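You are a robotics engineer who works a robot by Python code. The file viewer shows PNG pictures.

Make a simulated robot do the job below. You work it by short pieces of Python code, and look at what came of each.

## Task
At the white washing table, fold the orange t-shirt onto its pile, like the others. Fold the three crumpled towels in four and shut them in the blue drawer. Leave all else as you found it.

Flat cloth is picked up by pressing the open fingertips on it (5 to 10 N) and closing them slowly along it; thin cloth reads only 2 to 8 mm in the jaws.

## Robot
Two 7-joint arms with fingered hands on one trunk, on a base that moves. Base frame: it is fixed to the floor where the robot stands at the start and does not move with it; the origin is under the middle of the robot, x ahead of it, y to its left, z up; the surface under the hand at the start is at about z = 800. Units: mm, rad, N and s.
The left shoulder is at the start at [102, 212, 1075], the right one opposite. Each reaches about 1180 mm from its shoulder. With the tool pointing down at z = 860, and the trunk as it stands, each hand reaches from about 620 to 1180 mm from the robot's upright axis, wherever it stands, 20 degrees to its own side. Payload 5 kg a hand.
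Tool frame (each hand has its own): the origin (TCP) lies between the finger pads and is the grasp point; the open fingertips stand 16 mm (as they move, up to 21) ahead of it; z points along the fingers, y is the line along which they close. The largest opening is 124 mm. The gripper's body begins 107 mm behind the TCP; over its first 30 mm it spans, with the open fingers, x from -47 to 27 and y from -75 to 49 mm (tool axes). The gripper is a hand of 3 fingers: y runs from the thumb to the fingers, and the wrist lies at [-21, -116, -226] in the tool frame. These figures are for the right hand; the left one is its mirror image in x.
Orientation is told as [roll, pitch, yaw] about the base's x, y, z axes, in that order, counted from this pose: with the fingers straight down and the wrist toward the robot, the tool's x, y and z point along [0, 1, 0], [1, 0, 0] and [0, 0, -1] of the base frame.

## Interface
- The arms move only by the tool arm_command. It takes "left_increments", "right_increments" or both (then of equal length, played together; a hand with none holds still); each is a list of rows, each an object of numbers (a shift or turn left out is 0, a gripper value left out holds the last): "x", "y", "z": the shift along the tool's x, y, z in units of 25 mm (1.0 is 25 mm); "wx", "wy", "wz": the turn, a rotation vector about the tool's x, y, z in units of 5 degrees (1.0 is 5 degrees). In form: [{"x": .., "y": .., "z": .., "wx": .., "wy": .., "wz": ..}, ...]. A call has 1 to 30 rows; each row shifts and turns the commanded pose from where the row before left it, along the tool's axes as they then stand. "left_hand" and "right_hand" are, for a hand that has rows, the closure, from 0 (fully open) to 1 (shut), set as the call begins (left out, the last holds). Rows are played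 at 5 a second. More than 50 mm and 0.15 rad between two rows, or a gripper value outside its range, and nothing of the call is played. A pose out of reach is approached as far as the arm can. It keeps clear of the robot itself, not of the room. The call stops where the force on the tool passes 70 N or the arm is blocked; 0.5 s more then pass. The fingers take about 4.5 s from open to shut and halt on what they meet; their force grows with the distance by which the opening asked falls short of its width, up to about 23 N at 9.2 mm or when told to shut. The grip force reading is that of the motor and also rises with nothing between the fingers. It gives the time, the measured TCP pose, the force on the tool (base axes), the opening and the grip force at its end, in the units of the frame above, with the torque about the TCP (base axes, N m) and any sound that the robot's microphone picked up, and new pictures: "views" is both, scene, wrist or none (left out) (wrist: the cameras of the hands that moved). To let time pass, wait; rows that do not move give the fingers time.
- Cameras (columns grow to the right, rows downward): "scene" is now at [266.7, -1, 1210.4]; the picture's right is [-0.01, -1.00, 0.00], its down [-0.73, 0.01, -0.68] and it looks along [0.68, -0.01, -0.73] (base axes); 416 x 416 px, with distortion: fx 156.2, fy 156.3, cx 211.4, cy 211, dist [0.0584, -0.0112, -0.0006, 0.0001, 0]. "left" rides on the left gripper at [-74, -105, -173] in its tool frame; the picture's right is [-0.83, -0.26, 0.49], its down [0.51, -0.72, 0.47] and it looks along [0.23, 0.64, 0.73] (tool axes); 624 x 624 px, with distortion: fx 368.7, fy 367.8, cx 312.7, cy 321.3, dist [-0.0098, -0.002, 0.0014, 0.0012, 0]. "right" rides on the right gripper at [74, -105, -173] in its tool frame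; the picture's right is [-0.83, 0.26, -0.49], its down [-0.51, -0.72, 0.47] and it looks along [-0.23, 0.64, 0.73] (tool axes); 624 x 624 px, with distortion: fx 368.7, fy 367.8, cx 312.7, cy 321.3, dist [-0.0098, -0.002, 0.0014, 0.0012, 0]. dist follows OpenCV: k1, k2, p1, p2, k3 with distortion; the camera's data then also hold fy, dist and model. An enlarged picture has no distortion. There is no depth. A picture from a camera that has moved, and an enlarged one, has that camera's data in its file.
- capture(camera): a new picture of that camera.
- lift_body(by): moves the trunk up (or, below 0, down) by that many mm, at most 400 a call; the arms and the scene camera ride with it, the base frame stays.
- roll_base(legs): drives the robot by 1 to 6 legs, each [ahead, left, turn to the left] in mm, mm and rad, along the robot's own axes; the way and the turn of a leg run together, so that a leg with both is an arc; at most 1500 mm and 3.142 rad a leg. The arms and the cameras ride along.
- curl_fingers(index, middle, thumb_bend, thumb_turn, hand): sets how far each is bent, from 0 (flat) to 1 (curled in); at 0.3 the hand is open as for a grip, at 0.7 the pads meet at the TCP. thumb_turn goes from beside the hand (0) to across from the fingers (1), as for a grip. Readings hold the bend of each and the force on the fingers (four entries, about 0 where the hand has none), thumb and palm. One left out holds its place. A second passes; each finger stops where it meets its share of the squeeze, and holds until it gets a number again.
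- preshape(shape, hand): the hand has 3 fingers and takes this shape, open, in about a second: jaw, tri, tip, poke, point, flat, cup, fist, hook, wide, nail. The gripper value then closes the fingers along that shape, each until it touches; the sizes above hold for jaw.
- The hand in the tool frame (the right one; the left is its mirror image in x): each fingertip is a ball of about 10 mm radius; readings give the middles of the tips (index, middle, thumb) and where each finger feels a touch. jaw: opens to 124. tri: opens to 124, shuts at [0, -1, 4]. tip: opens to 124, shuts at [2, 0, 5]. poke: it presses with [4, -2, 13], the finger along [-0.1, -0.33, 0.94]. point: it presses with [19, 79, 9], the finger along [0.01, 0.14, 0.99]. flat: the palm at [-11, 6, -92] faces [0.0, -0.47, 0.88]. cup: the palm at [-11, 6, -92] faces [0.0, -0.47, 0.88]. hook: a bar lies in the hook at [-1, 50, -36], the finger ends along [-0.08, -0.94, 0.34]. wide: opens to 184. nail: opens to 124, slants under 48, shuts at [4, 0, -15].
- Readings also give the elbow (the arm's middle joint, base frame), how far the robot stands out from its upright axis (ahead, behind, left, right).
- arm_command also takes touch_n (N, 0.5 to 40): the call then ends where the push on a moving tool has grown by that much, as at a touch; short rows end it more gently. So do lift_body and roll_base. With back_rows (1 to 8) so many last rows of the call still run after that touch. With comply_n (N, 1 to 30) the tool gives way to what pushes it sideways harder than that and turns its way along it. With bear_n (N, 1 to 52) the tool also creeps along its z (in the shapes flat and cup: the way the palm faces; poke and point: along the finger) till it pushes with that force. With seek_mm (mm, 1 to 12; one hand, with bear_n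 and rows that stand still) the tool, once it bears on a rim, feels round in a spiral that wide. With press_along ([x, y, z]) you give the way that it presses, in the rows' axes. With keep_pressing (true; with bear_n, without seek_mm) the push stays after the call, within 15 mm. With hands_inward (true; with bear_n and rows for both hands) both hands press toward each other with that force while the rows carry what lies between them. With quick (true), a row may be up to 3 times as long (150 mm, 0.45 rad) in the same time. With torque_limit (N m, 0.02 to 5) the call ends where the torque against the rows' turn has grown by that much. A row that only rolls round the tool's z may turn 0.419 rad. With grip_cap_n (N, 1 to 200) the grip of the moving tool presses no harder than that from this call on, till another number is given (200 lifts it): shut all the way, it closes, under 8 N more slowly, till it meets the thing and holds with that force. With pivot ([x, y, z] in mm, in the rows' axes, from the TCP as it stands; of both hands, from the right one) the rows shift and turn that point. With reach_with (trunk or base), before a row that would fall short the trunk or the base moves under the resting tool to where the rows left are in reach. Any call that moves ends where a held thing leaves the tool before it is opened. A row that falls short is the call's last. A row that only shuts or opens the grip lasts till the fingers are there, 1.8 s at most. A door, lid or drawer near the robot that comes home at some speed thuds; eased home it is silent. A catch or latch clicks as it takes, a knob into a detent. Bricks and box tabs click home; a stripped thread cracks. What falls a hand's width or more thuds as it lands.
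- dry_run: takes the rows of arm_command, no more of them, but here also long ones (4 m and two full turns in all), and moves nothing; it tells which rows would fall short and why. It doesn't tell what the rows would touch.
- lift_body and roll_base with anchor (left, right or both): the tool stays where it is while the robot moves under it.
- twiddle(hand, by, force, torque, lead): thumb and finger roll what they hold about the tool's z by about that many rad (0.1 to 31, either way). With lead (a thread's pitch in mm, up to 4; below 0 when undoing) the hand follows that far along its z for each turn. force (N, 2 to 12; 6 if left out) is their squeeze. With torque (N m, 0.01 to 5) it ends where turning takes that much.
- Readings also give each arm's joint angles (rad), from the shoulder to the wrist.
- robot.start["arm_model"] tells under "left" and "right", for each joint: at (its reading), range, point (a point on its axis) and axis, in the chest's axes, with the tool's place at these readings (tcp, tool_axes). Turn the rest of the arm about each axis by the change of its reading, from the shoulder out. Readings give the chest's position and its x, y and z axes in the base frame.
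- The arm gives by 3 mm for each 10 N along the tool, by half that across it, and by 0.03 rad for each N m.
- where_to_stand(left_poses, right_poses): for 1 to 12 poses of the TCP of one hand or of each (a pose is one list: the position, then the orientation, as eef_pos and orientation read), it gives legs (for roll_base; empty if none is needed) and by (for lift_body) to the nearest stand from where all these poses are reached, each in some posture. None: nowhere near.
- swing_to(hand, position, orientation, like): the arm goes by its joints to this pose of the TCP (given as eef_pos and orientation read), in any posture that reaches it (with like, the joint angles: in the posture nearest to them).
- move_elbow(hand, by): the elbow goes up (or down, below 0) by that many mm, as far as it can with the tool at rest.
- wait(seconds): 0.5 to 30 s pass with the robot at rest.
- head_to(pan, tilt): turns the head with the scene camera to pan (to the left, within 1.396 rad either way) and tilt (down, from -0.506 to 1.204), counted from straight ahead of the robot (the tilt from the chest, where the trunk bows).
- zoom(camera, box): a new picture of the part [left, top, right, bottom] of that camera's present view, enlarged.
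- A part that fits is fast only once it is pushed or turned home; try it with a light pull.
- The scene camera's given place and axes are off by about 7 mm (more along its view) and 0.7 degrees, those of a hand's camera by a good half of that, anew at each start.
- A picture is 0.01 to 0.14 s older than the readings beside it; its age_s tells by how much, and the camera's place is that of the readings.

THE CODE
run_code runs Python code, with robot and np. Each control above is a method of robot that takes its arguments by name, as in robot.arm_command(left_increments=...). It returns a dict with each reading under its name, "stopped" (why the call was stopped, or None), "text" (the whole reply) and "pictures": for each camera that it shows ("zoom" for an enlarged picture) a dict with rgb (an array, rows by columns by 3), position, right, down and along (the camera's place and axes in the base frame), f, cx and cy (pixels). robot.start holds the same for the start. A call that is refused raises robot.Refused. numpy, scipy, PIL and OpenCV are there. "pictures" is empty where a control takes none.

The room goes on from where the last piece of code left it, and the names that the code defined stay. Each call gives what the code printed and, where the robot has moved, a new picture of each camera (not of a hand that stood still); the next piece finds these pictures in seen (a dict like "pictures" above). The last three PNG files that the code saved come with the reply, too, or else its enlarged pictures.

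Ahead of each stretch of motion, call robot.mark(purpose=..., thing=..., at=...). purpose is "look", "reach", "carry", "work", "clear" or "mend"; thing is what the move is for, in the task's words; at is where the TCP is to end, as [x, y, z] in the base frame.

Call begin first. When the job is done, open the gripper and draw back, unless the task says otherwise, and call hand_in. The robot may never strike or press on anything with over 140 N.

Request:
begin()

```text
The code runs in /workdir/runs/start0.
time: 0.0
left_eef_pos: [798.9, 322.4, 976.1]
left_orientation: [0.0, -0.005, 0.002]
left_force: [0.0, 0.0, 0.0]
left_wrist_torque: [0.0, 0.0, 0.0]
left_gripper_width: 123.9
left_grasp_force: 0.0
left_shape: jaw
left_bend: [0.3, 0.3, 0.3, 0.97]
left_finger forces: [0.0, 0.0, 0.1, 0.0, 0.0, 0.1]
left_fingertips: [[-8.7, 70.6, 4.2], [15.1, 70.5, 4.1], [0.5, -71.3, 1.9]]
left_joint angles: [1.682, 0.85, -0.539, 1.859, 0.927, -1.716, 0.578]
left_elbow: [401.1, 559.1, 935.1]
right_eef_pos: [622.4, -305.3, 965.5]
right_orientation: [-0.004, 0.005, -0.002]
right_force: [0.0, 0.0, 0.0]
right_wrist_torque: [0.0, 0.0, 0.0]
right_gripper_width: 123.7
right_grasp_force: 0.1
right_shape: jaw
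right_bend: [0.3, 0.3, 0.3, 0.97]
right_finger forces: [0.0, 0.0, 0.1, 0.0, 0.1, 0.1]
right_fingertips: [[9.0, 71.1, 3.5], [-16.4, 72.3, 5.2], [-0.2, -71.7, 2.1]]
right_joint angles: [1.529, 1.126, -0.452, 2.313, -2.009, 1.737, -2.283]
right_elbow: [293.1, -636.9, 961.0]
trunk travel left (down, up): [-263.0, 300.0]
robot x, y, heading: [-1.1, 1.7, -0.003]
stands out: [890.0, 300.0, 660.0, 730.0]
chest position: [85.6, -0.2, 1086.6]
chest axes: [[0.8014, 0.0, -0.5982], [0.0, 1.0, 0.0], [0.5982, 0.0, 0.8014]]
head pan, tilt: [-0.01, 0.817]
at 0 s; pictures: scene, right, left
```

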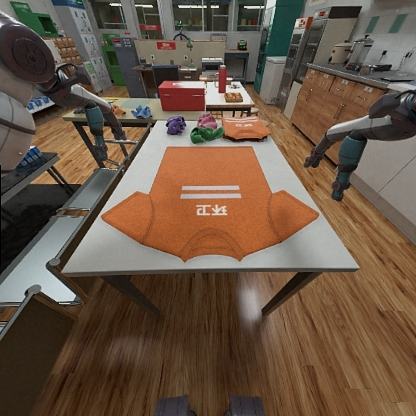

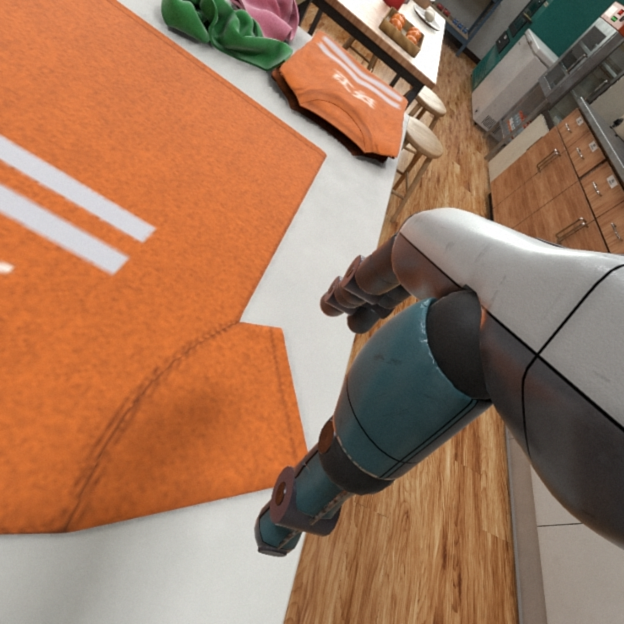

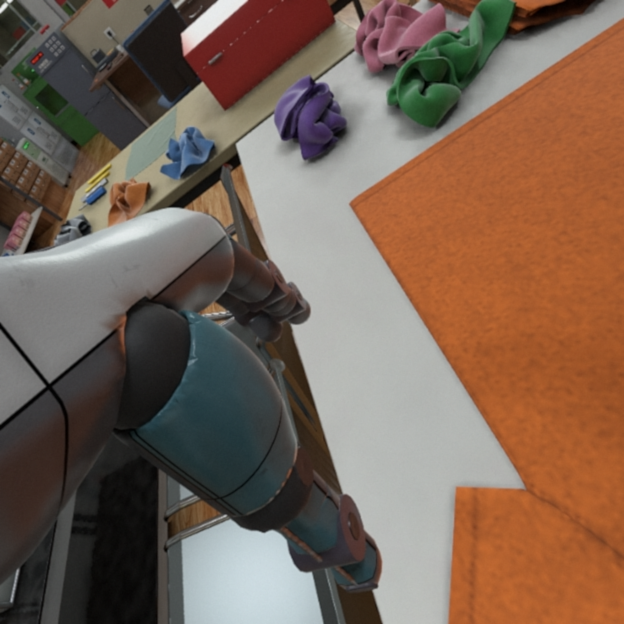

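```python
import numpy as np, cv2, json
from PIL import Image
print(robot.start.keys())
print({k:(v if k!='rgb' else v.shape) for k,v in robot.start['pictures']['scene'].items()})
print(robot.start['arm_model'])
def save(p,name):
    Image.fromarray(np.asarray(p['rgb']).astype(np.uint8)).save(name)
z1=robot.zoom(camera='scene',box=[140,70,290,220]); 
print({k:(v if k!='rgb' else v.shape) for k,v in z1['pictures']['zoom'].items()})
save(z1['pictures']['zoom'],'z1.png')
z2=robot.zoom(camera='scene',box=[0,90,200,330]); save(z2['pictures']['zoom'],'z2.png')
z3=robot.zoom(camera='scene',box=[80,100,340,300]); save(z3['pictures']['zoom'],'z3.png')
```

```text
dict_keys(['stopped', 'text', 'time', 'left_eef_pos', 'left_orientation', 'left_force', 'left_wrist_torque', 'left_gripper_width', 'left_grasp_force', 'left_shape', 'left_bend', 'left_finger forces', 'left_fingertips', 'left_joint angles', 'left_elbow', 'right_eef_pos', 'right_orientation', 'right_force', 'right_wrist_torque', 'right_gripper_width', 'right_grasp_force', 'right_shape', 'right_bend', 'right_finger forces', 'right_fingertips', 'right_joint angles', 'right_elbow', 'trunk travel left (down, up)', 'robot x, y, heading', 'stands out', 'chest position', 'chest axes', 'head pan, tilt', 'pictures', 'arm_model'])
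{'position': array([ 2.6670e+02, -1.0000e+00,  1.2104e+03]), 'right': array([-0.0112, -0.9999,  0.    ]), 'down': array([-0.7287,  0.0082, -0.6848]), 'along': array([ 0.6848, -0.0077, -0.7287]), 'f': 156.2, 'cx': 211.4, 'cy': 211.0, 'fy': 156.3, 'dist': array([ 0.0584, -0.0112, -0.0006,  0.0001,  0.    ]), 'model': 'radial', 'age_s': 0.069, 'rgb': (416, 416, 3)}
{'left': {'at': [1.68197, 0.85015, -0.54018, 1.85895, 0.92625, -1.71566, 0.5777], 'range': [[-1.15192, 2.96706], [-0.40143, 2.56563], [-2.56563, 2.56563], [0.03491, 2.51327], [-2.86234, 2.86234], [-2.00713, 2.00713], [-3.00197, 3.00197]], 'point': [[20.0, 127.9, 0.0], [20.0, 211.7, 0.0], [114.1, 319.6, 10.5], [344.1, 559.0, 67.2], [382.4, 505.2, 197.2], [409.6, 343.4, 448.7], [462.5, 343.5, 433.5]], 'axis': [[0.0, -1.0, 0.0], [-0.1109, 0.0, 0.9938], [-0.6558, -0.7514, -0.0732], [0.6975, -0.566, -0.4396], [-0.0905, 0.5389, -0.8375], [-0.1493, -0.8388, -0.5236], [-0.9613, -0.001, 0.2756]], 'slides': [False, False, False, False, False, False, False], 'tcp': [637.8, 322.2, 338.3], 'tool_axes': [[-0.0015, 1.0, -0.0016], [0.7986, 0.0021, 0.6019], [0.6019, -0.0004, -0.7986]]}, 'right': {'at': [1.52873, 1.12556, -0.45169, 2.31221, -2.00957, 1.7366, -2.28237], 'range': [[-1.15192, 2.96706], [-0.40143, 2.56563], [-2.56563, 2.56563], [0.03491, 2.51327], [-2.86234, 2.86234], [-2.00713, 2.00713], [-3.00197, 3.00197]], 'point': [[20.0, -128.0, 0.0], [20.0, -211.7, 0.0], [81.7, -341.3, -2.6], [241.3, -636.8, 23.0], [267.1, -550.4, 137.6], [275.4, -325.8, 336.7], [328.1, -325.9, 321.0]], 'axis': [[0.0, -1.0, 0.0], [-0.0421, 0.0, -0.9991], [0.4303, -0.9025, -0.0181], [-0.7929, -0.3875, 0.4702], [0.0276, 0.7481, 0.663], [-0.2141, 0.6523, -0.7271], [0.9585, -0.0033, -0.2852]], 'slides': [False, False, False, False, False, False, False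], 'tcp': [502.5, -305.3, 224.0], 'tool_axes': [[0.0029, 1.0, -0.0018], [0.8046, -0.0013, 0.5938], [0.5938, -0.0032, -0.8046]]}}
{'position': array([ 2.6670e+02, -1.0000e+00,  1.2104e+03]), 'right': array([-0.0112, -0.9999,  0.    ]), 'down': array([-0.7287,  0.0082, -0.6848]), 'along': array([ 0.6848, -0.0077, -0.7287]), 'f': 438.8, 'cx': 198.1, 'cy': 385.7, 'age_s': 0.069, 'rgb': (416, 416, 3)}
at 0 s; pictures: z1.png, z2.png, z3.png
```

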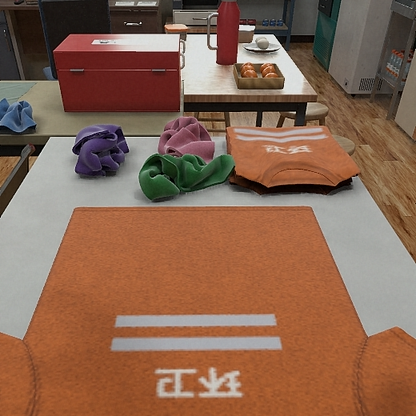

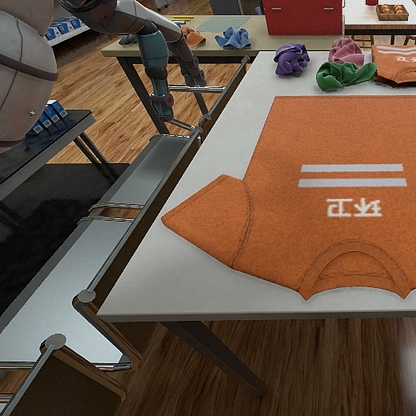

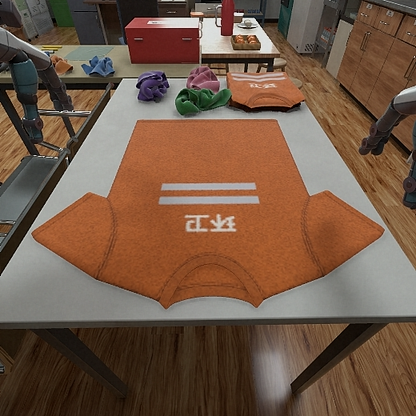

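```python
S0=robot.start['pictures']
robot.mark(purpose='look',thing='blue drawer',at=[798.9,322.4,976.1])
r=robot.head_to(pan=1.1,tilt=0.6); pL=r['pictures']['scene']
def up(p,name,k=2):
    im=Image.fromarray(np.asarray(p['rgb']).astype(np.uint8)); im.resize((im.width*k,im.height*k),Image.LANCZOS).save(name)
up(pL,'L.png')
r=robot.head_to(pan=-1.1,tilt=0.6); pR=r['pictures']['scene']; up(pR,'R.png')
print(r['text'])
```

```text
time: 4.2
left_eef_pos: [798.9, 322.4, 976.1]
left_orientation: [0.0, -0.005, 0.002]
left_force: [0.0, 0.2, 0.0]
left_wrist_torque: [-0.03, 0.01, -0.02]
left_gripper_width: 123.9
left_grasp_force: 0.0
left_shape: jaw
left_bend: [0.3, 0.3, 0.3, 0.97]
left_finger forces: [0.0, 0.1, 0.1, 0.1, 0.1, 0.0]
left_fingertips: [[-8.7, 70.6, 4.2], [15.1, 70.5, 4.1], [0.5, -71.3, 1.9]]
left_joint angles: [1.682, 0.85, -0.539, 1.859, 0.927, -1.716, 0.578]
left_elbow: [401.1, 559.1, 935.1]
right_eef_pos: [622.4, -305.3, 965.5]
right_orientation: [-0.004, 0.005, -0.002]
right_force: [-0.1, 0.0, 0.1]
right_wrist_torque: [-0.01, 0.0, -0.01]
right_gripper_width: 123.7
right_grasp_force: 0.0
right_shape: jaw
right_bend: [0.3, 0.3, 0.3, 0.97]
right_finger forces: [0.0, 0.1, 0.1, 0.0, 0.0, 0.0]
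right_fingertips: [[9.0, 71.1, 3.5], [-16.4, 72.3, 5.2], [-0.2, -71.7, 2.1]]
right_joint angles: [1.529, 1.126, -0.452, 2.313, -2.009, 1.737, -2.283]
right_elbow: [293.1, -636.9, 961.0]
trunk travel left (down, up): [-263.0, 300.0]
robot x, y, heading: [-1.1, 1.7, -0.003]
stands out: [890.0, 300.0, 660.0, 730.0]
chest position: [85.6, -0.2, 1086.6]
chest axes: [[0.8014, 0.0, -0.5982], [0.0, 1.0, 0.0], [0.5982, 0.0, 0.8014]]
head pan, tilt: [-1.098, 0.6]
at 4 s; pictures: scene, L.png, R.png
```

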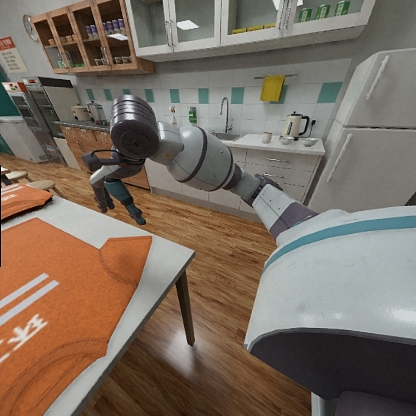

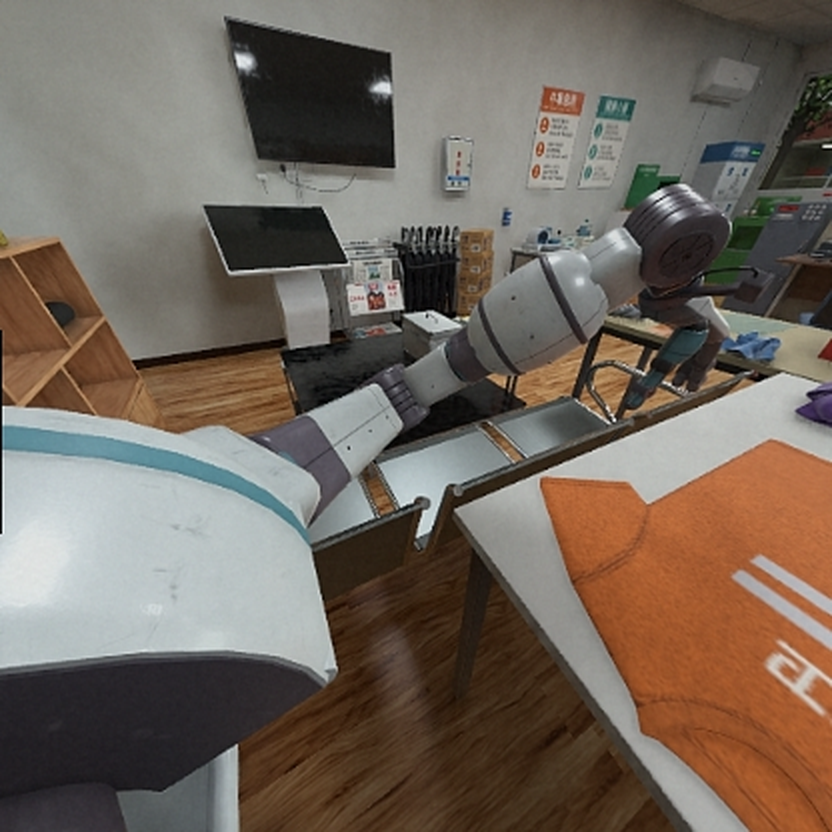

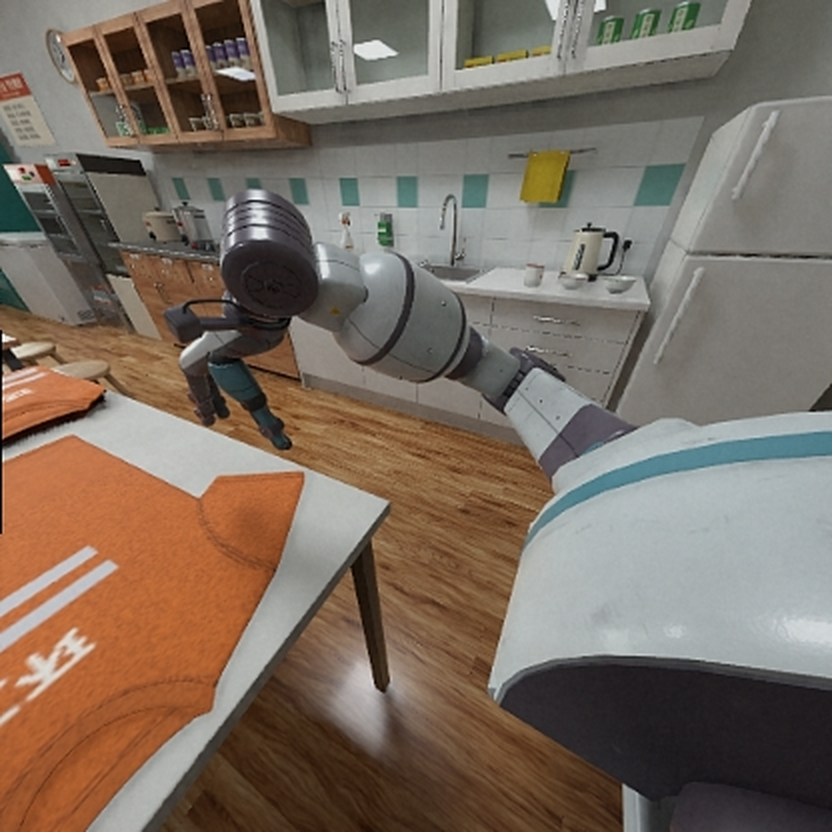

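```python
r=robot.head_to(pan=0.0,tilt=0.45); pF=r['pictures']['scene']; up(pF,'F.png')
z=robot.zoom(camera='scene',box=[60,60,230,230]); up(z['pictures']['zoom'],'z1.png')
z=robot.zoom(camera='scene',box=[200,60,370,230]); up(z['pictures']['zoom'],'z2.png')
```

```text
at 6 s; pictures: scene, F.png, z1.png, z2.png
```

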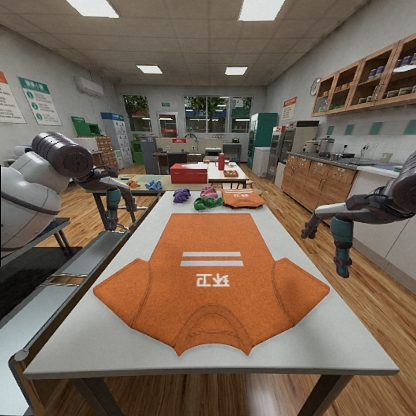

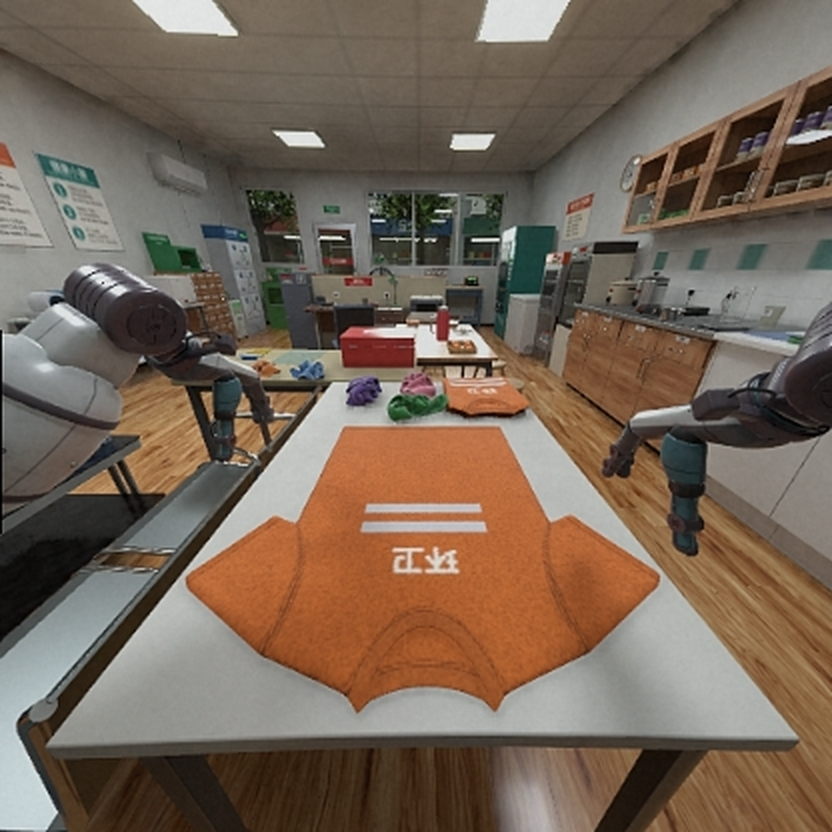

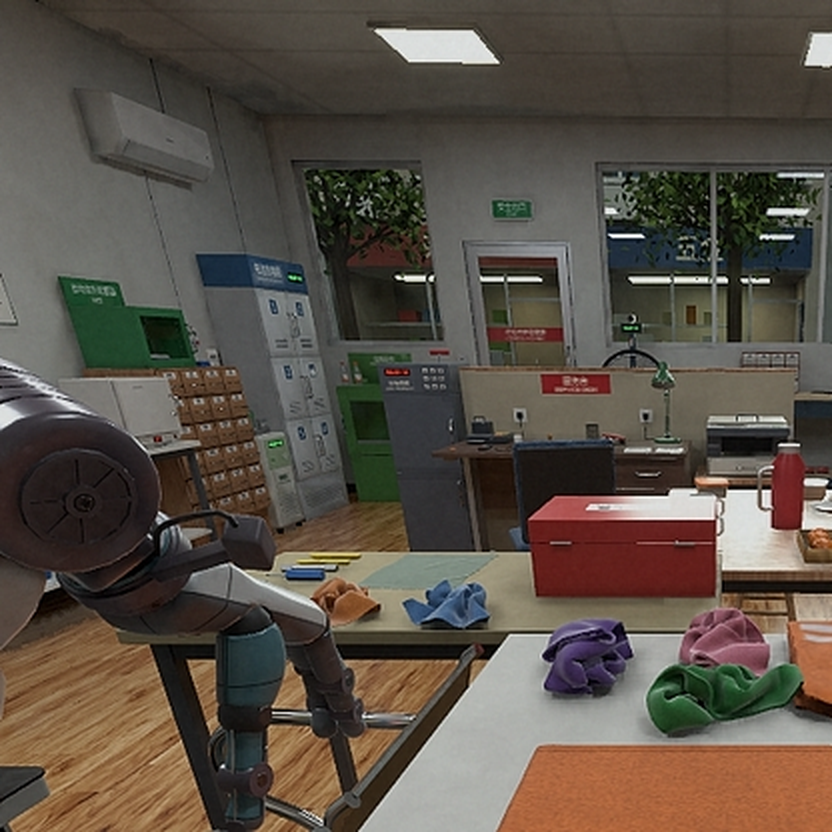

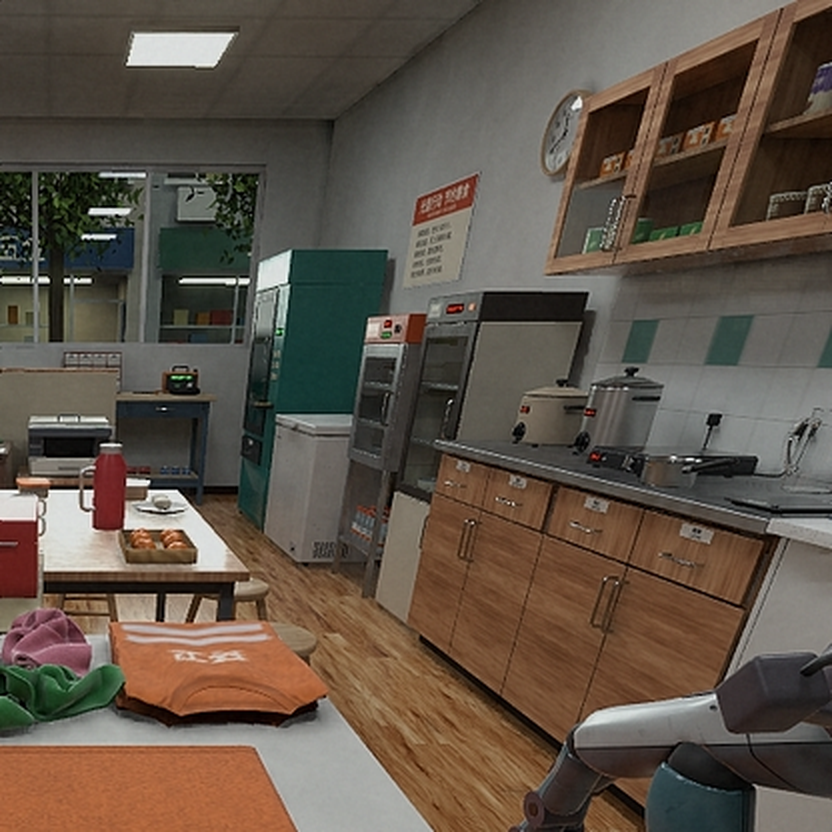

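```python
z=robot.zoom(camera='scene',box=[212,128,256,172]); up(z['pictures']['zoom'],'z1.png'); zb=z['pictures']['zoom']
z=robot.zoom(camera='scene',box=[215,170,275,230]); up(z['pictures']['zoom'],'z2.png')
z=robot.zoom(camera='right',box=[250,10,430,190]); up(z['pictures']['zoom'],'z3.png',1)
print({k:(v if k!='rgb' else v.shape) for k,v in pF.items()})
```

```text
{'position': array([ 2.8050e+02, -2.0000e-01,  1.2444e+03]), 'right': array([-0.0018, -1.    ,  0.    ]), 'down': array([-4.366e-01,  8.000e-04, -8.997e-01]), 'along': array([ 0.8997, -0.0016, -0.4366]), 'f': 156.2, 'cx': 211.4, 'cy': 211.0, 'fy': 156.3, 'dist': array([ 0.0584, -0.0112, -0.0006,  0.0001,  0.    ]), 'model': 'radial', 'age_s': 0.081, 'rgb': (416, 416, 3)}
at 6 s; pictures: z1.png, z2.png, z3.png
```

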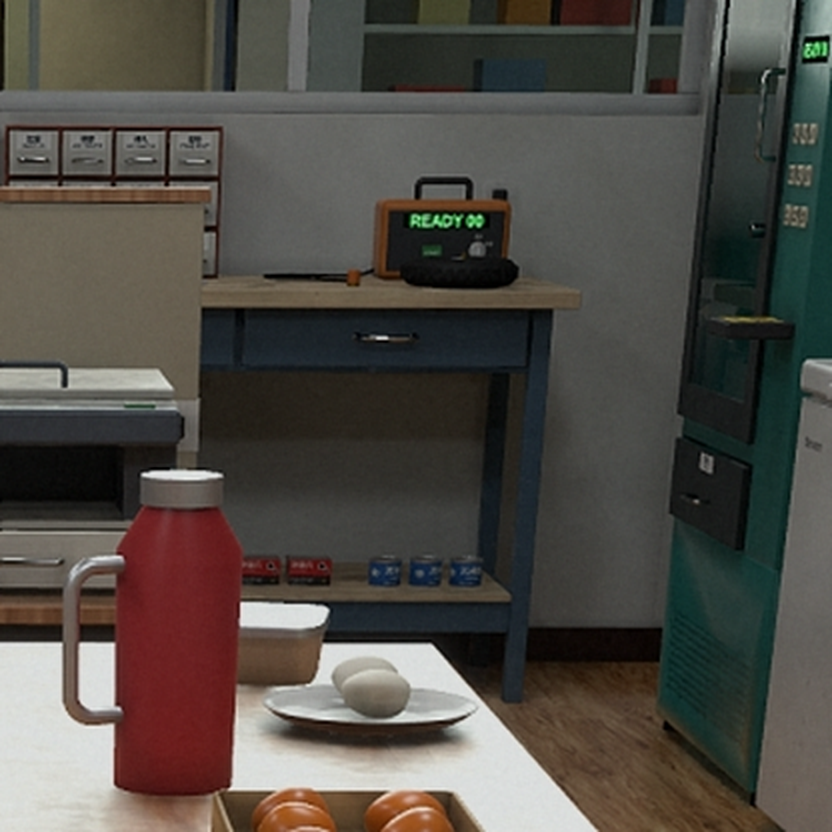

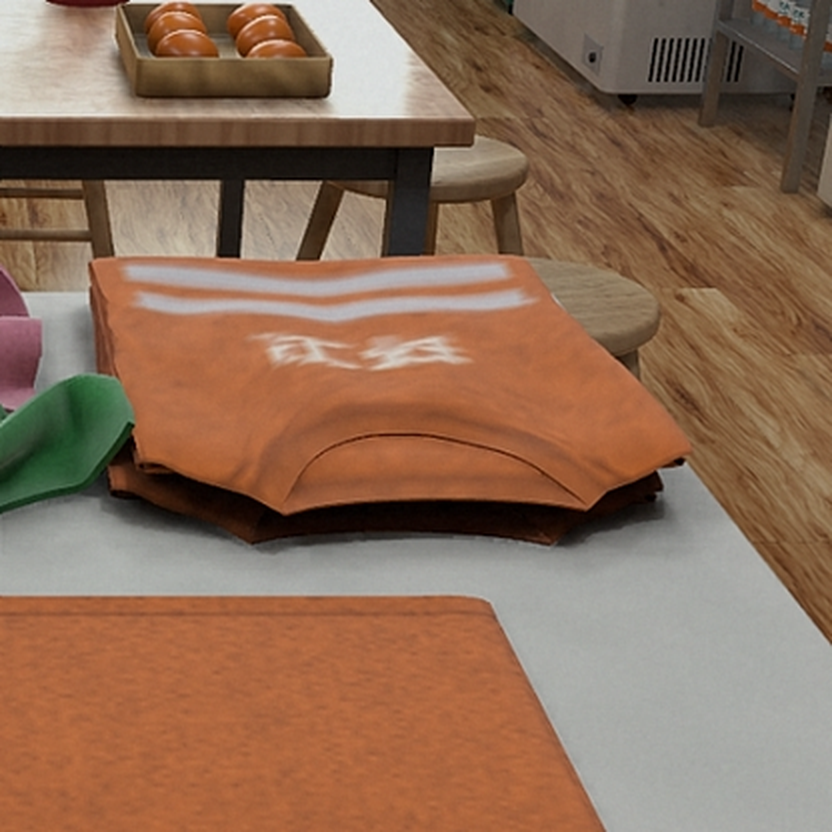

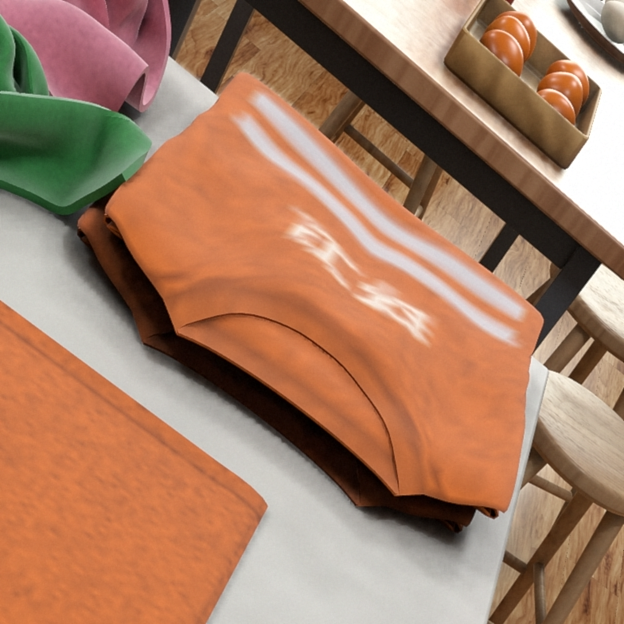

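```python
z=robot.zoom(camera='scene',box=[150,260,270,380]); up(z['pictures']['zoom'],'z1.png')
r=robot.head_to(pan=1.39,tilt=0.35); pL2=r['pictures']['scene']; up(pL2,'L.png')
r=robot.head_to(pan=-1.39,tilt=0.35); pR2=r['pictures']['scene']; up(pR2,'R.png')
```

```text
at 11 s; pictures: scene, z1.png, L.png, R.png
```

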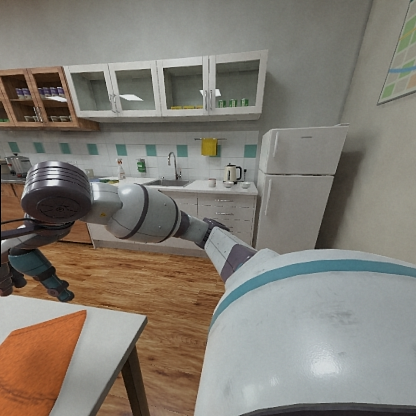

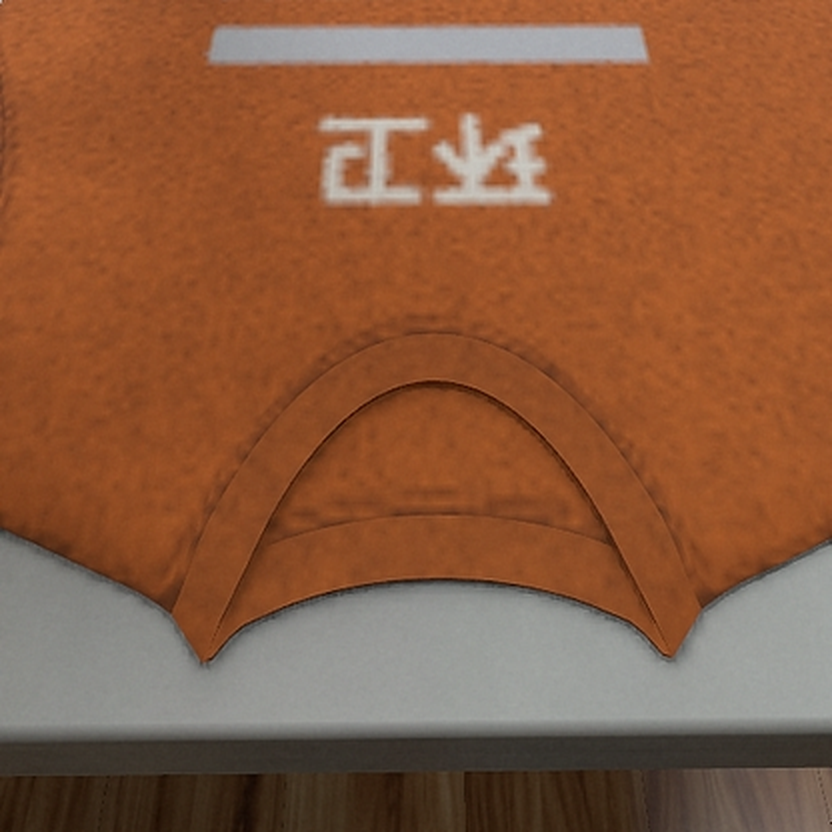

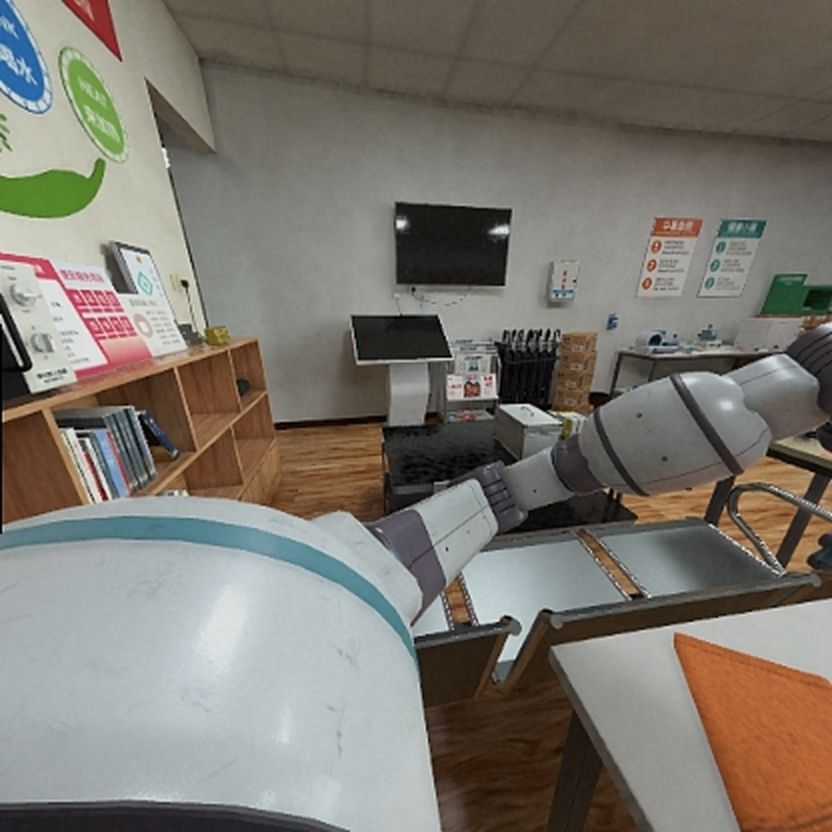

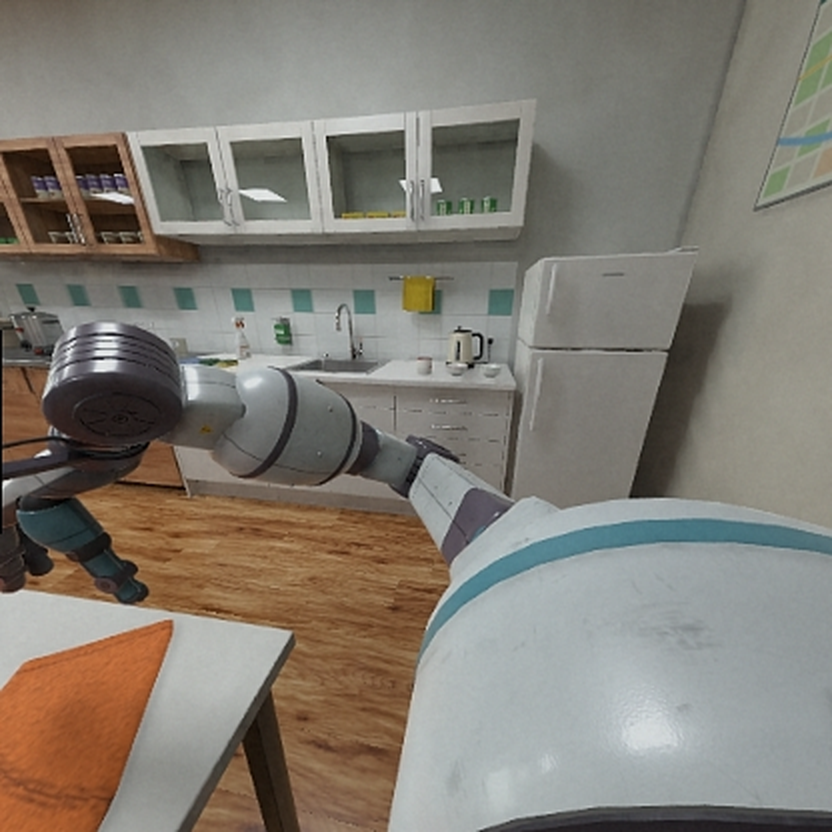

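```python
def K(p):
    return np.array([[p['f'],0,p['cx']],[0,p.get('fy',p['f']),p['cy']],[0,0,1.]])
def Rc(p): return np.array([p['right'],p['down'],p['along']],float)
def dist(p): 
    d=p.get('dist',None)
    return np.zeros(5) if d is None else np.array(d,float)
def ray(p,u,v):
    n=cv2.undistortPoints(np.array([[[u,v]]],float),K(p),dist(p))[0,0]
    d=Rc(p).T@np.array([n[0],n[1],1.]); return np.array(p['position'],float),d/np.linalg.norm(d)
def hit(p,u,v,z):
    o,d=ray(p,u,v); return o+d*(z-o[2])/d[2]
def proj(p,P):
    P=np.asarray(P,float).reshape(-1,3); c=(P-np.array(p['position']))@Rc(p).T
    x=c[:,0]/c[:,2]; y=c[:,1]/c[:,2]; k=dist(p); r2=x*x+y*y
    f=1+k[0]*r2+k[1]*r2*r2+k[4]*r2**3
    xd=x*f+2*k[2]*x*y+k[3]*(r2+2*x*x); yd=y*f+k[2]*(r2+2*y*y)+2*k[3]*x*y
    uv=np.stack([p['f']*xd+p['cx'],p.get('fy',p['f'])*yd+p['cy']],1)
    uv[(c[:,2]<=1)|(r2>4.5)]=-1e4
    return uv
def tri(obs):
    A=np.zeros((3,3));b=np.zeros(3)
    for p,u,v in obs:
        o,d=ray(p,u,v); M=np.eye(3)-np.outer(d,d); A+=M; b+=M@o
    X=np.linalg.solve(A,b)
    res=[np.linalg.norm(np.cross(X-ray(p,u,v)[0],ray(p,u,v)[1])) for p,u,v in obs]
    return X,np.round(res,1)
def top(p,x0,x1,y0,y1,z,s=1.0,name=None,grid=100,pts=None):
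    # picture up = +x, picture left = +y ; s px per mm
    H=int((x1-x0)*s);W=int((y1-y0)*s)
    xs=x1-(np.arange(H)+.5)/s; ys=y1-(np.arange(W)+.5)/s
    X,Y=np.meshgrid(xs,ys,indexing='ij'); P=np.stack([X,Y,np.full_like(X,z)],-1).reshape(-1,3)
    uv=proj(p,P).reshape(H,W,2).astype(np.float32)
    im=cv2.remap(np.asarray(p['rgb']).astype(np.uint8),uv[...,0],uv[...,1],cv2.INTER_CUBIC)
    raw=im.copy()
    if grid:
        ov=im.copy()
        for x in range(int(np.ceil(x0/grid))*grid,int(x1)+1,grid):
            r_=int((x1-x)*s); cv2.line(ov,(0,r_),(W,r_),(0,255,255),1)
        for y in range(int(np.ceil(y0/grid))*grid,int(y1)+1,grid):
            c_=int((y1-y)*s); cv2.line(ov,(c_,0),(c_,H),(0,255,255),1)
        im=cv2.addWeighted(ov,.35,im,.65,0)
        for x in range(int(np.ceil(x0/grid))*grid,int(x1)+1,grid):
            cv2.putText(im,str(x),(2,int((x1-x)*s)-2),0,.4,(255,255,0),1,cv2.LINE_AA)
        for y in range(int(np.ceil(y0/grid))*grid,int(y1)+1,grid):
            cv2.putText(im,str(y),(int((y1-y)*s)+2,11),0,.4,(255,255,0),1,cv2.LINE_AA)
    if pts is not None:
        for q in pts: cv2.circle(im,(int((y1-q[1])*s),int((x1-q[0])*s)),3,(255,0,255),-1)
    if name: Image.fromarray(im).save(name)
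    return raw
r=robot.head_to(pan=0.0,tilt=0.8); pS=r['pictures']['scene']
# table height from hem corners / armpits seen by several cameras
print(tri([(S0['scene'],255.5,147),(S0['right'],326,154)]))
print(tri([(S0['scene'],166,147),(S0['left'],350,203)]))
print(tri([(S0['scene'],272,193.5),(S0['right'],240,321)]))
print(tri([(S0['scene'],149,194),(S0['left'],527,488)]))
print(tri([(S0['scene'],283,190),(S0['right'],283,328)]))
print(tri([(S0['scene'],138,191),(S0['left'],455,487)]))
zs=robot.zoom(camera='scene',box=[90,90,330,330])['pictures']['zoom']
top(zs,350,1600,-450,450,800,0.8,'t1.png')
top(S0['right'],350,1600,-450,450,800,0.8,'t2.png')
top(S0['left'],350,1600,-450,450,800,0.8,'t3.png')
```

```text
(array([1118.9701995 , -251.70794264,  822.61812346]), array([6.6, 6.6]))
(array([1150.51543983,  243.45521718,  807.57987966]), array([4.9, 4.9]))
(array([ 774.18975336, -261.98142192,  776.25215197]), array([1., 1.]))
(array([741.12574768, 240.26548416, 804.67376717]), array([1.8, 1.8]))
(array([ 796.1150667 , -313.52311378,  777.31465996]), array([2.1, 2.1]))
(array([761.39774684, 288.98299332, 803.3610932 ]), array([1.8, 1.8]))
at 13 s; pictures: scene, t1.png, t2.png, t3.png
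```

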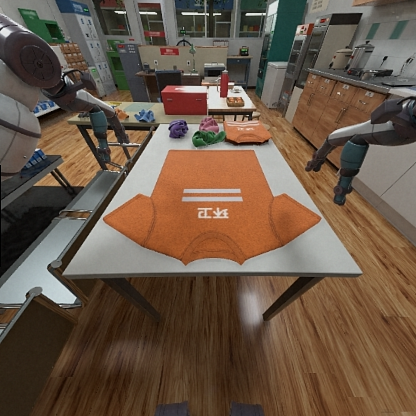

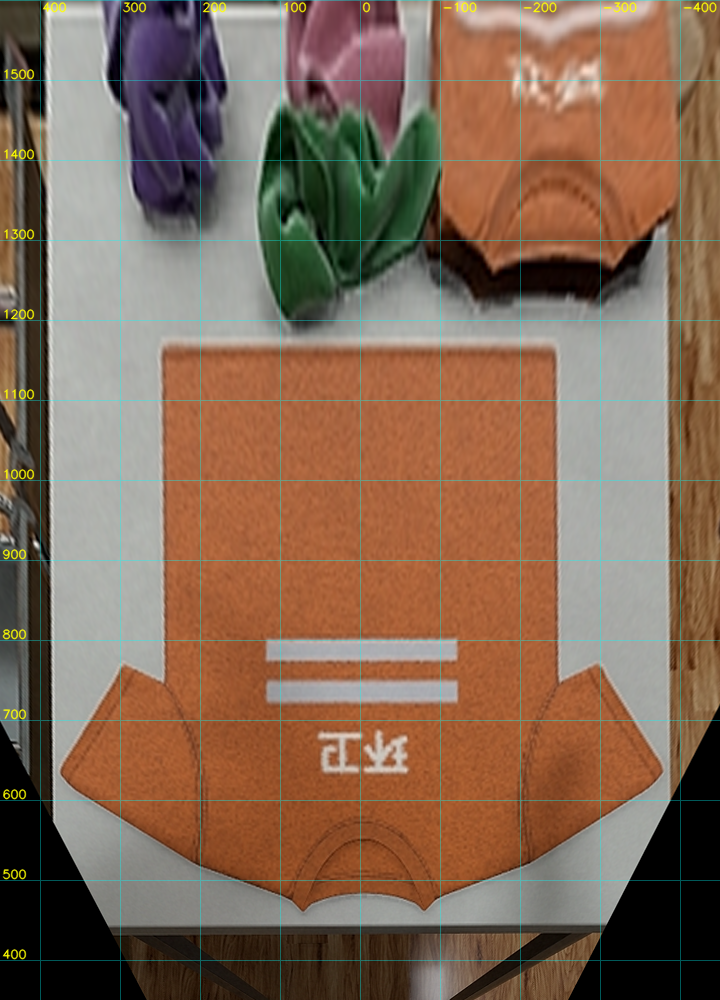

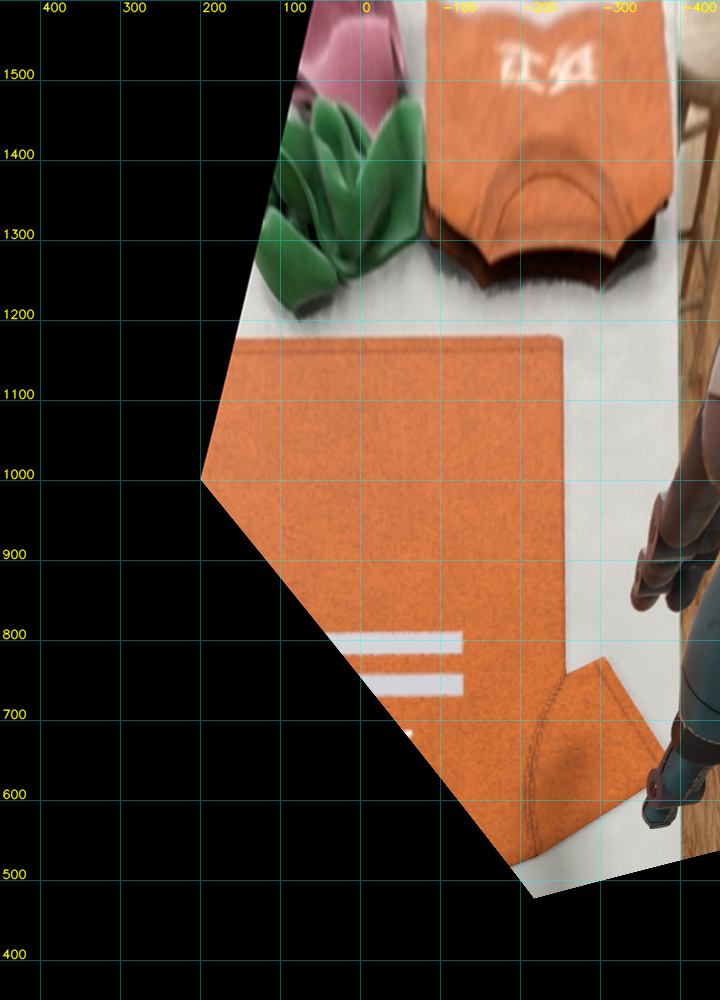

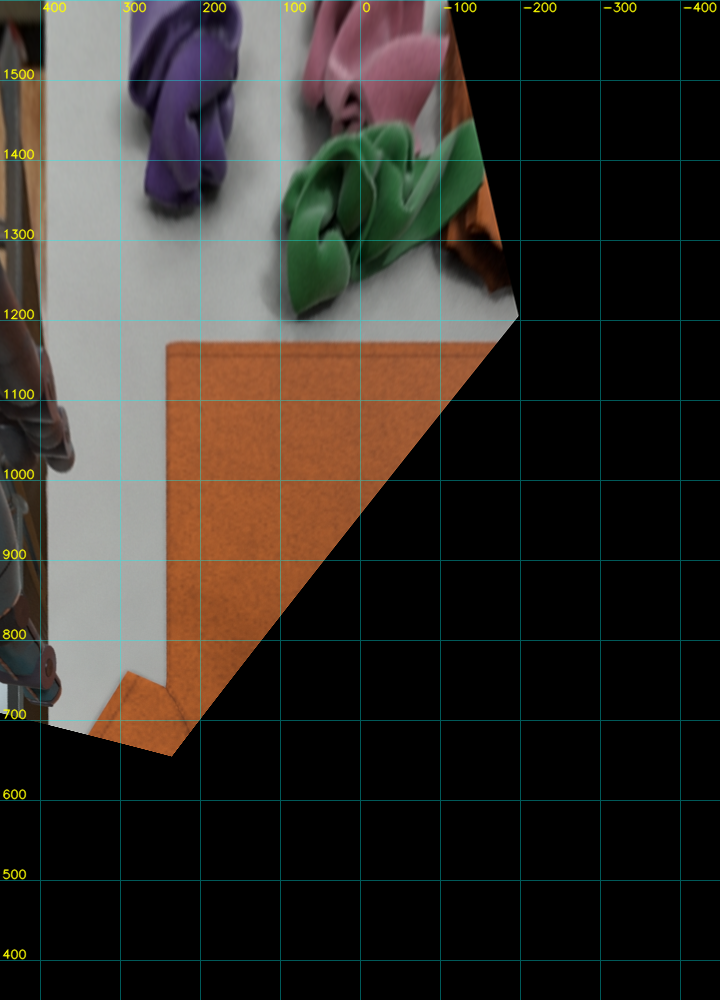

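```python
top(pR,-1200,3200,-2800,400,0,0.22,'t1.png',grid=500)
top(pF,-500,8000,-2800,2500,0,0.12,'t2.png',grid=500)
top(pS,-300,2500,-2000,1000,0,0.3,'t3.png',grid=250)
for u,v in [(513,700),(665,725),(755,805)]: print(hit(zb,u/2,v/2,0))
print(robot.where_to_stand(left_poses=[[500,-135,815,0,0,1.571],[500,135,815,0,0,1.571]],right_poses=[[1150,-135,815,0,0,1.571],[1150,135,815,0,0,1.571]]))
```

```text
[ 7532.97894154 -1257.77840628     0.        ]
[ 7209.42131757 -1551.70927278     0.        ]
[ 6333.44189402 -1552.1048445      0.        ]
{'stopped': None, 'text': 'legs: [[675.0, 75.0, 0.0]]\nby: 300.0', 'legs': [[675.0, 75.0, 0.0]], 'by': 300.0, 'pictures': {}}
at 13 s; pictures: scene, t1.png, t2.png, t3.png
```

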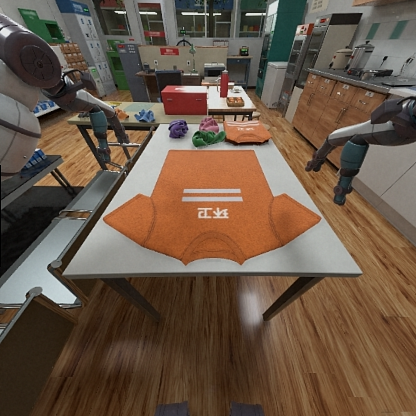

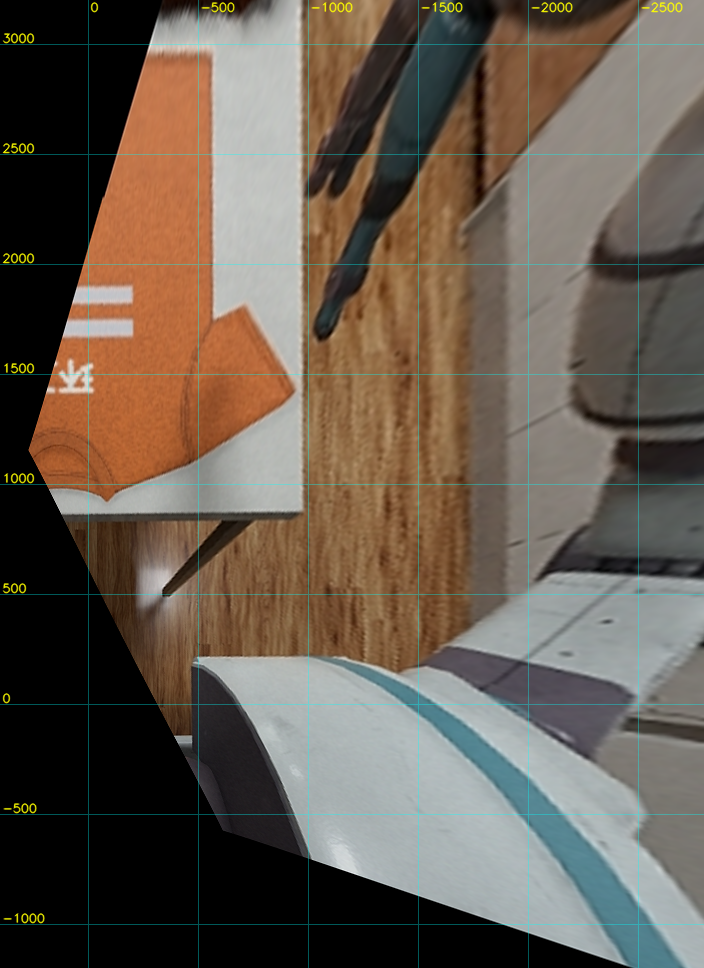

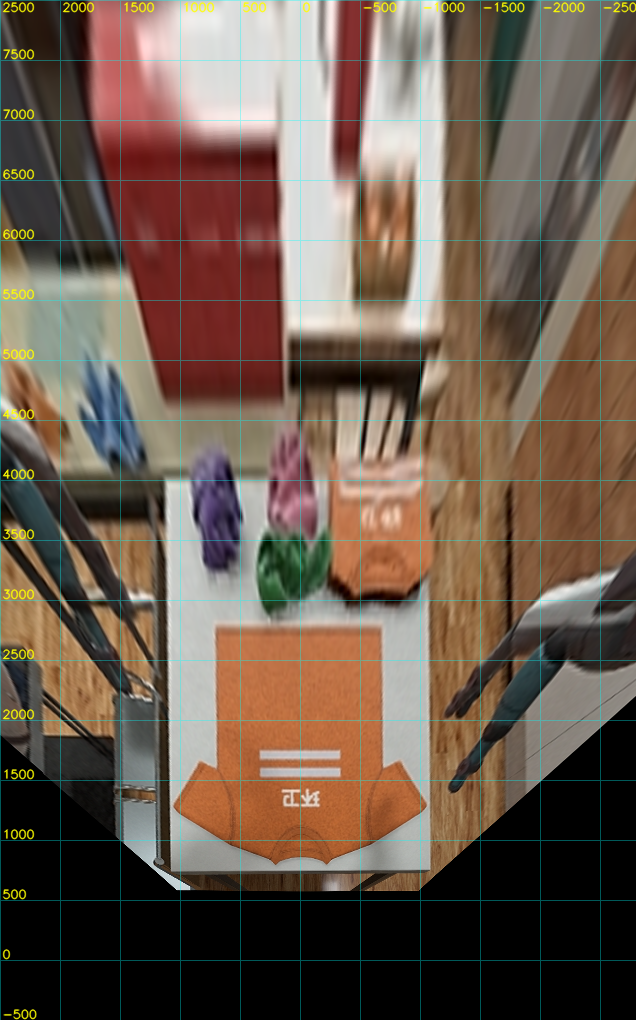

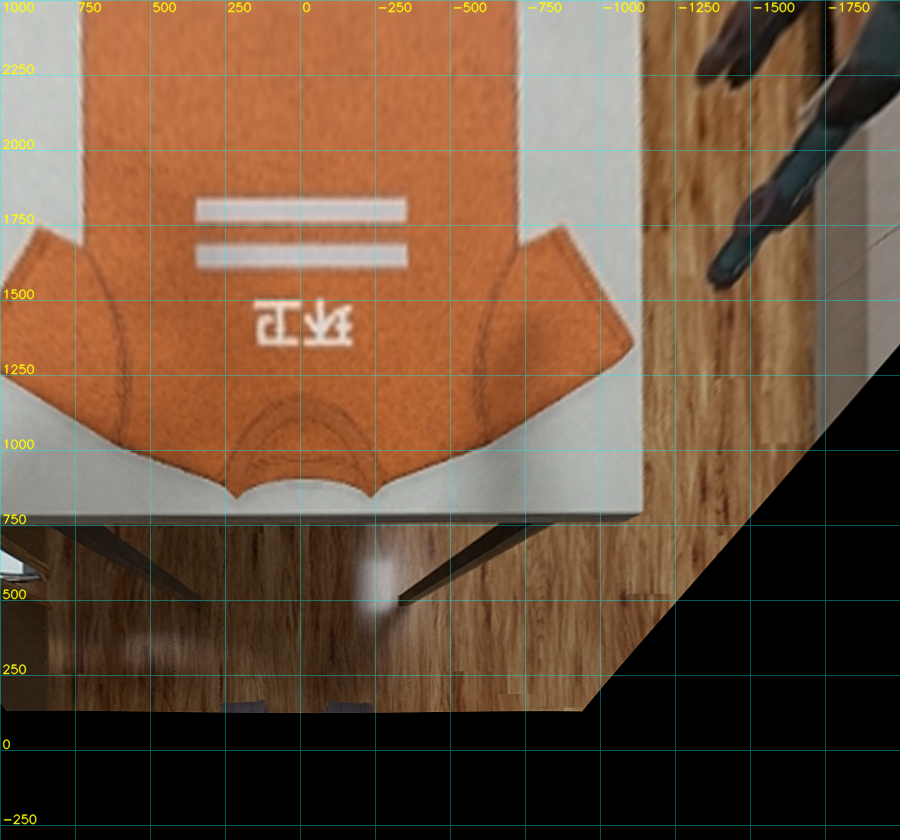

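```python
zP0=robot.zoom(camera='scene',box=[160,90,280,210])['pictures']['zoom']
zP1=robot.zoom(camera='scene',box=[216,104,280,168])['pictures']['zoom']
robot.mark(purpose='reach',thing='orange t-shirt',at=[503,-51,976])
R_=560
r=robot.roll_base(legs=[[0,-300,0],[0,-R_*np.pi/2,np.pi/2],[0,-265,0]])
print(r['text']); pA=r['pictures']['scene']; up(pA,'A.png')
```

```text
time: 25.9
left_eef_pos: [505.2, -61.2, 976.9]
left_orientation: [0.002, -0.005, 1.574]
left_force: [0.3, 0.3, -0.3]
left_wrist_torque: [-0.02, 0.01, 0.0]
left_gripper_width: 123.9
left_grasp_force: 0.1
left_shape: jaw
left_bend: [0.3, 0.3, 0.3, 0.97]
left_finger forces: [0.0, 0.0, 0.1, 0.0, 0.1, 0.1]
left_fingertips: [[-8.7, 70.6, 4.2], [15.1, 70.5, 4.1], [0.5, -71.3, 1.9]]
left_joint angles: [1.682, 0.85, -0.541, 1.859, 0.925, -1.716, 0.578]
left_elbow: [267.0, -459.0, 935.1]
right_eef_pos: [1132.9, -236.9, 964.7]
right_orientation: [0.0, 0.005, 1.571]
right_force: [0.2, -0.2, -0.3]
right_wrist_torque: [0.04, 0.02, -0.01]
right_gripper_width: 123.7
right_grasp_force: 0.1
right_shape: jaw
right_bend: [0.3, 0.3, 0.3, 0.97]
right_finger forces: [0.0, 0.1, 0.1, 0.0, 0.0, 0.0]
right_fingertips: [[9.0, 71.1, 3.5], [-16.4, 72.3, 5.2], [-0.2, -71.7, 2.1]]
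right_joint angles: [1.529, 1.126, -0.45, 2.313, -2.009, 1.737, -2.283]
right_elbow: [1463.1, -566.0, 961.0]
trunk travel left (down, up): [-263.0, 300.0]
robot x, y, heading: [828.5, -859.4, 1.574]
stands out: [890.0, 300.0, 650.0, 730.0]
chest position: [828.6, -774.1, 1086.6]
chest axes: [[-0.0024, 0.8014, -0.5982], [-1.0, -0.0017, 0.0017], [0.0003, 0.5982, 0.8014]]
head pan, tilt: [0.0, 0.799]
cut short: leg 2
at 26 s; pictures: scene, right, left, A.png
```

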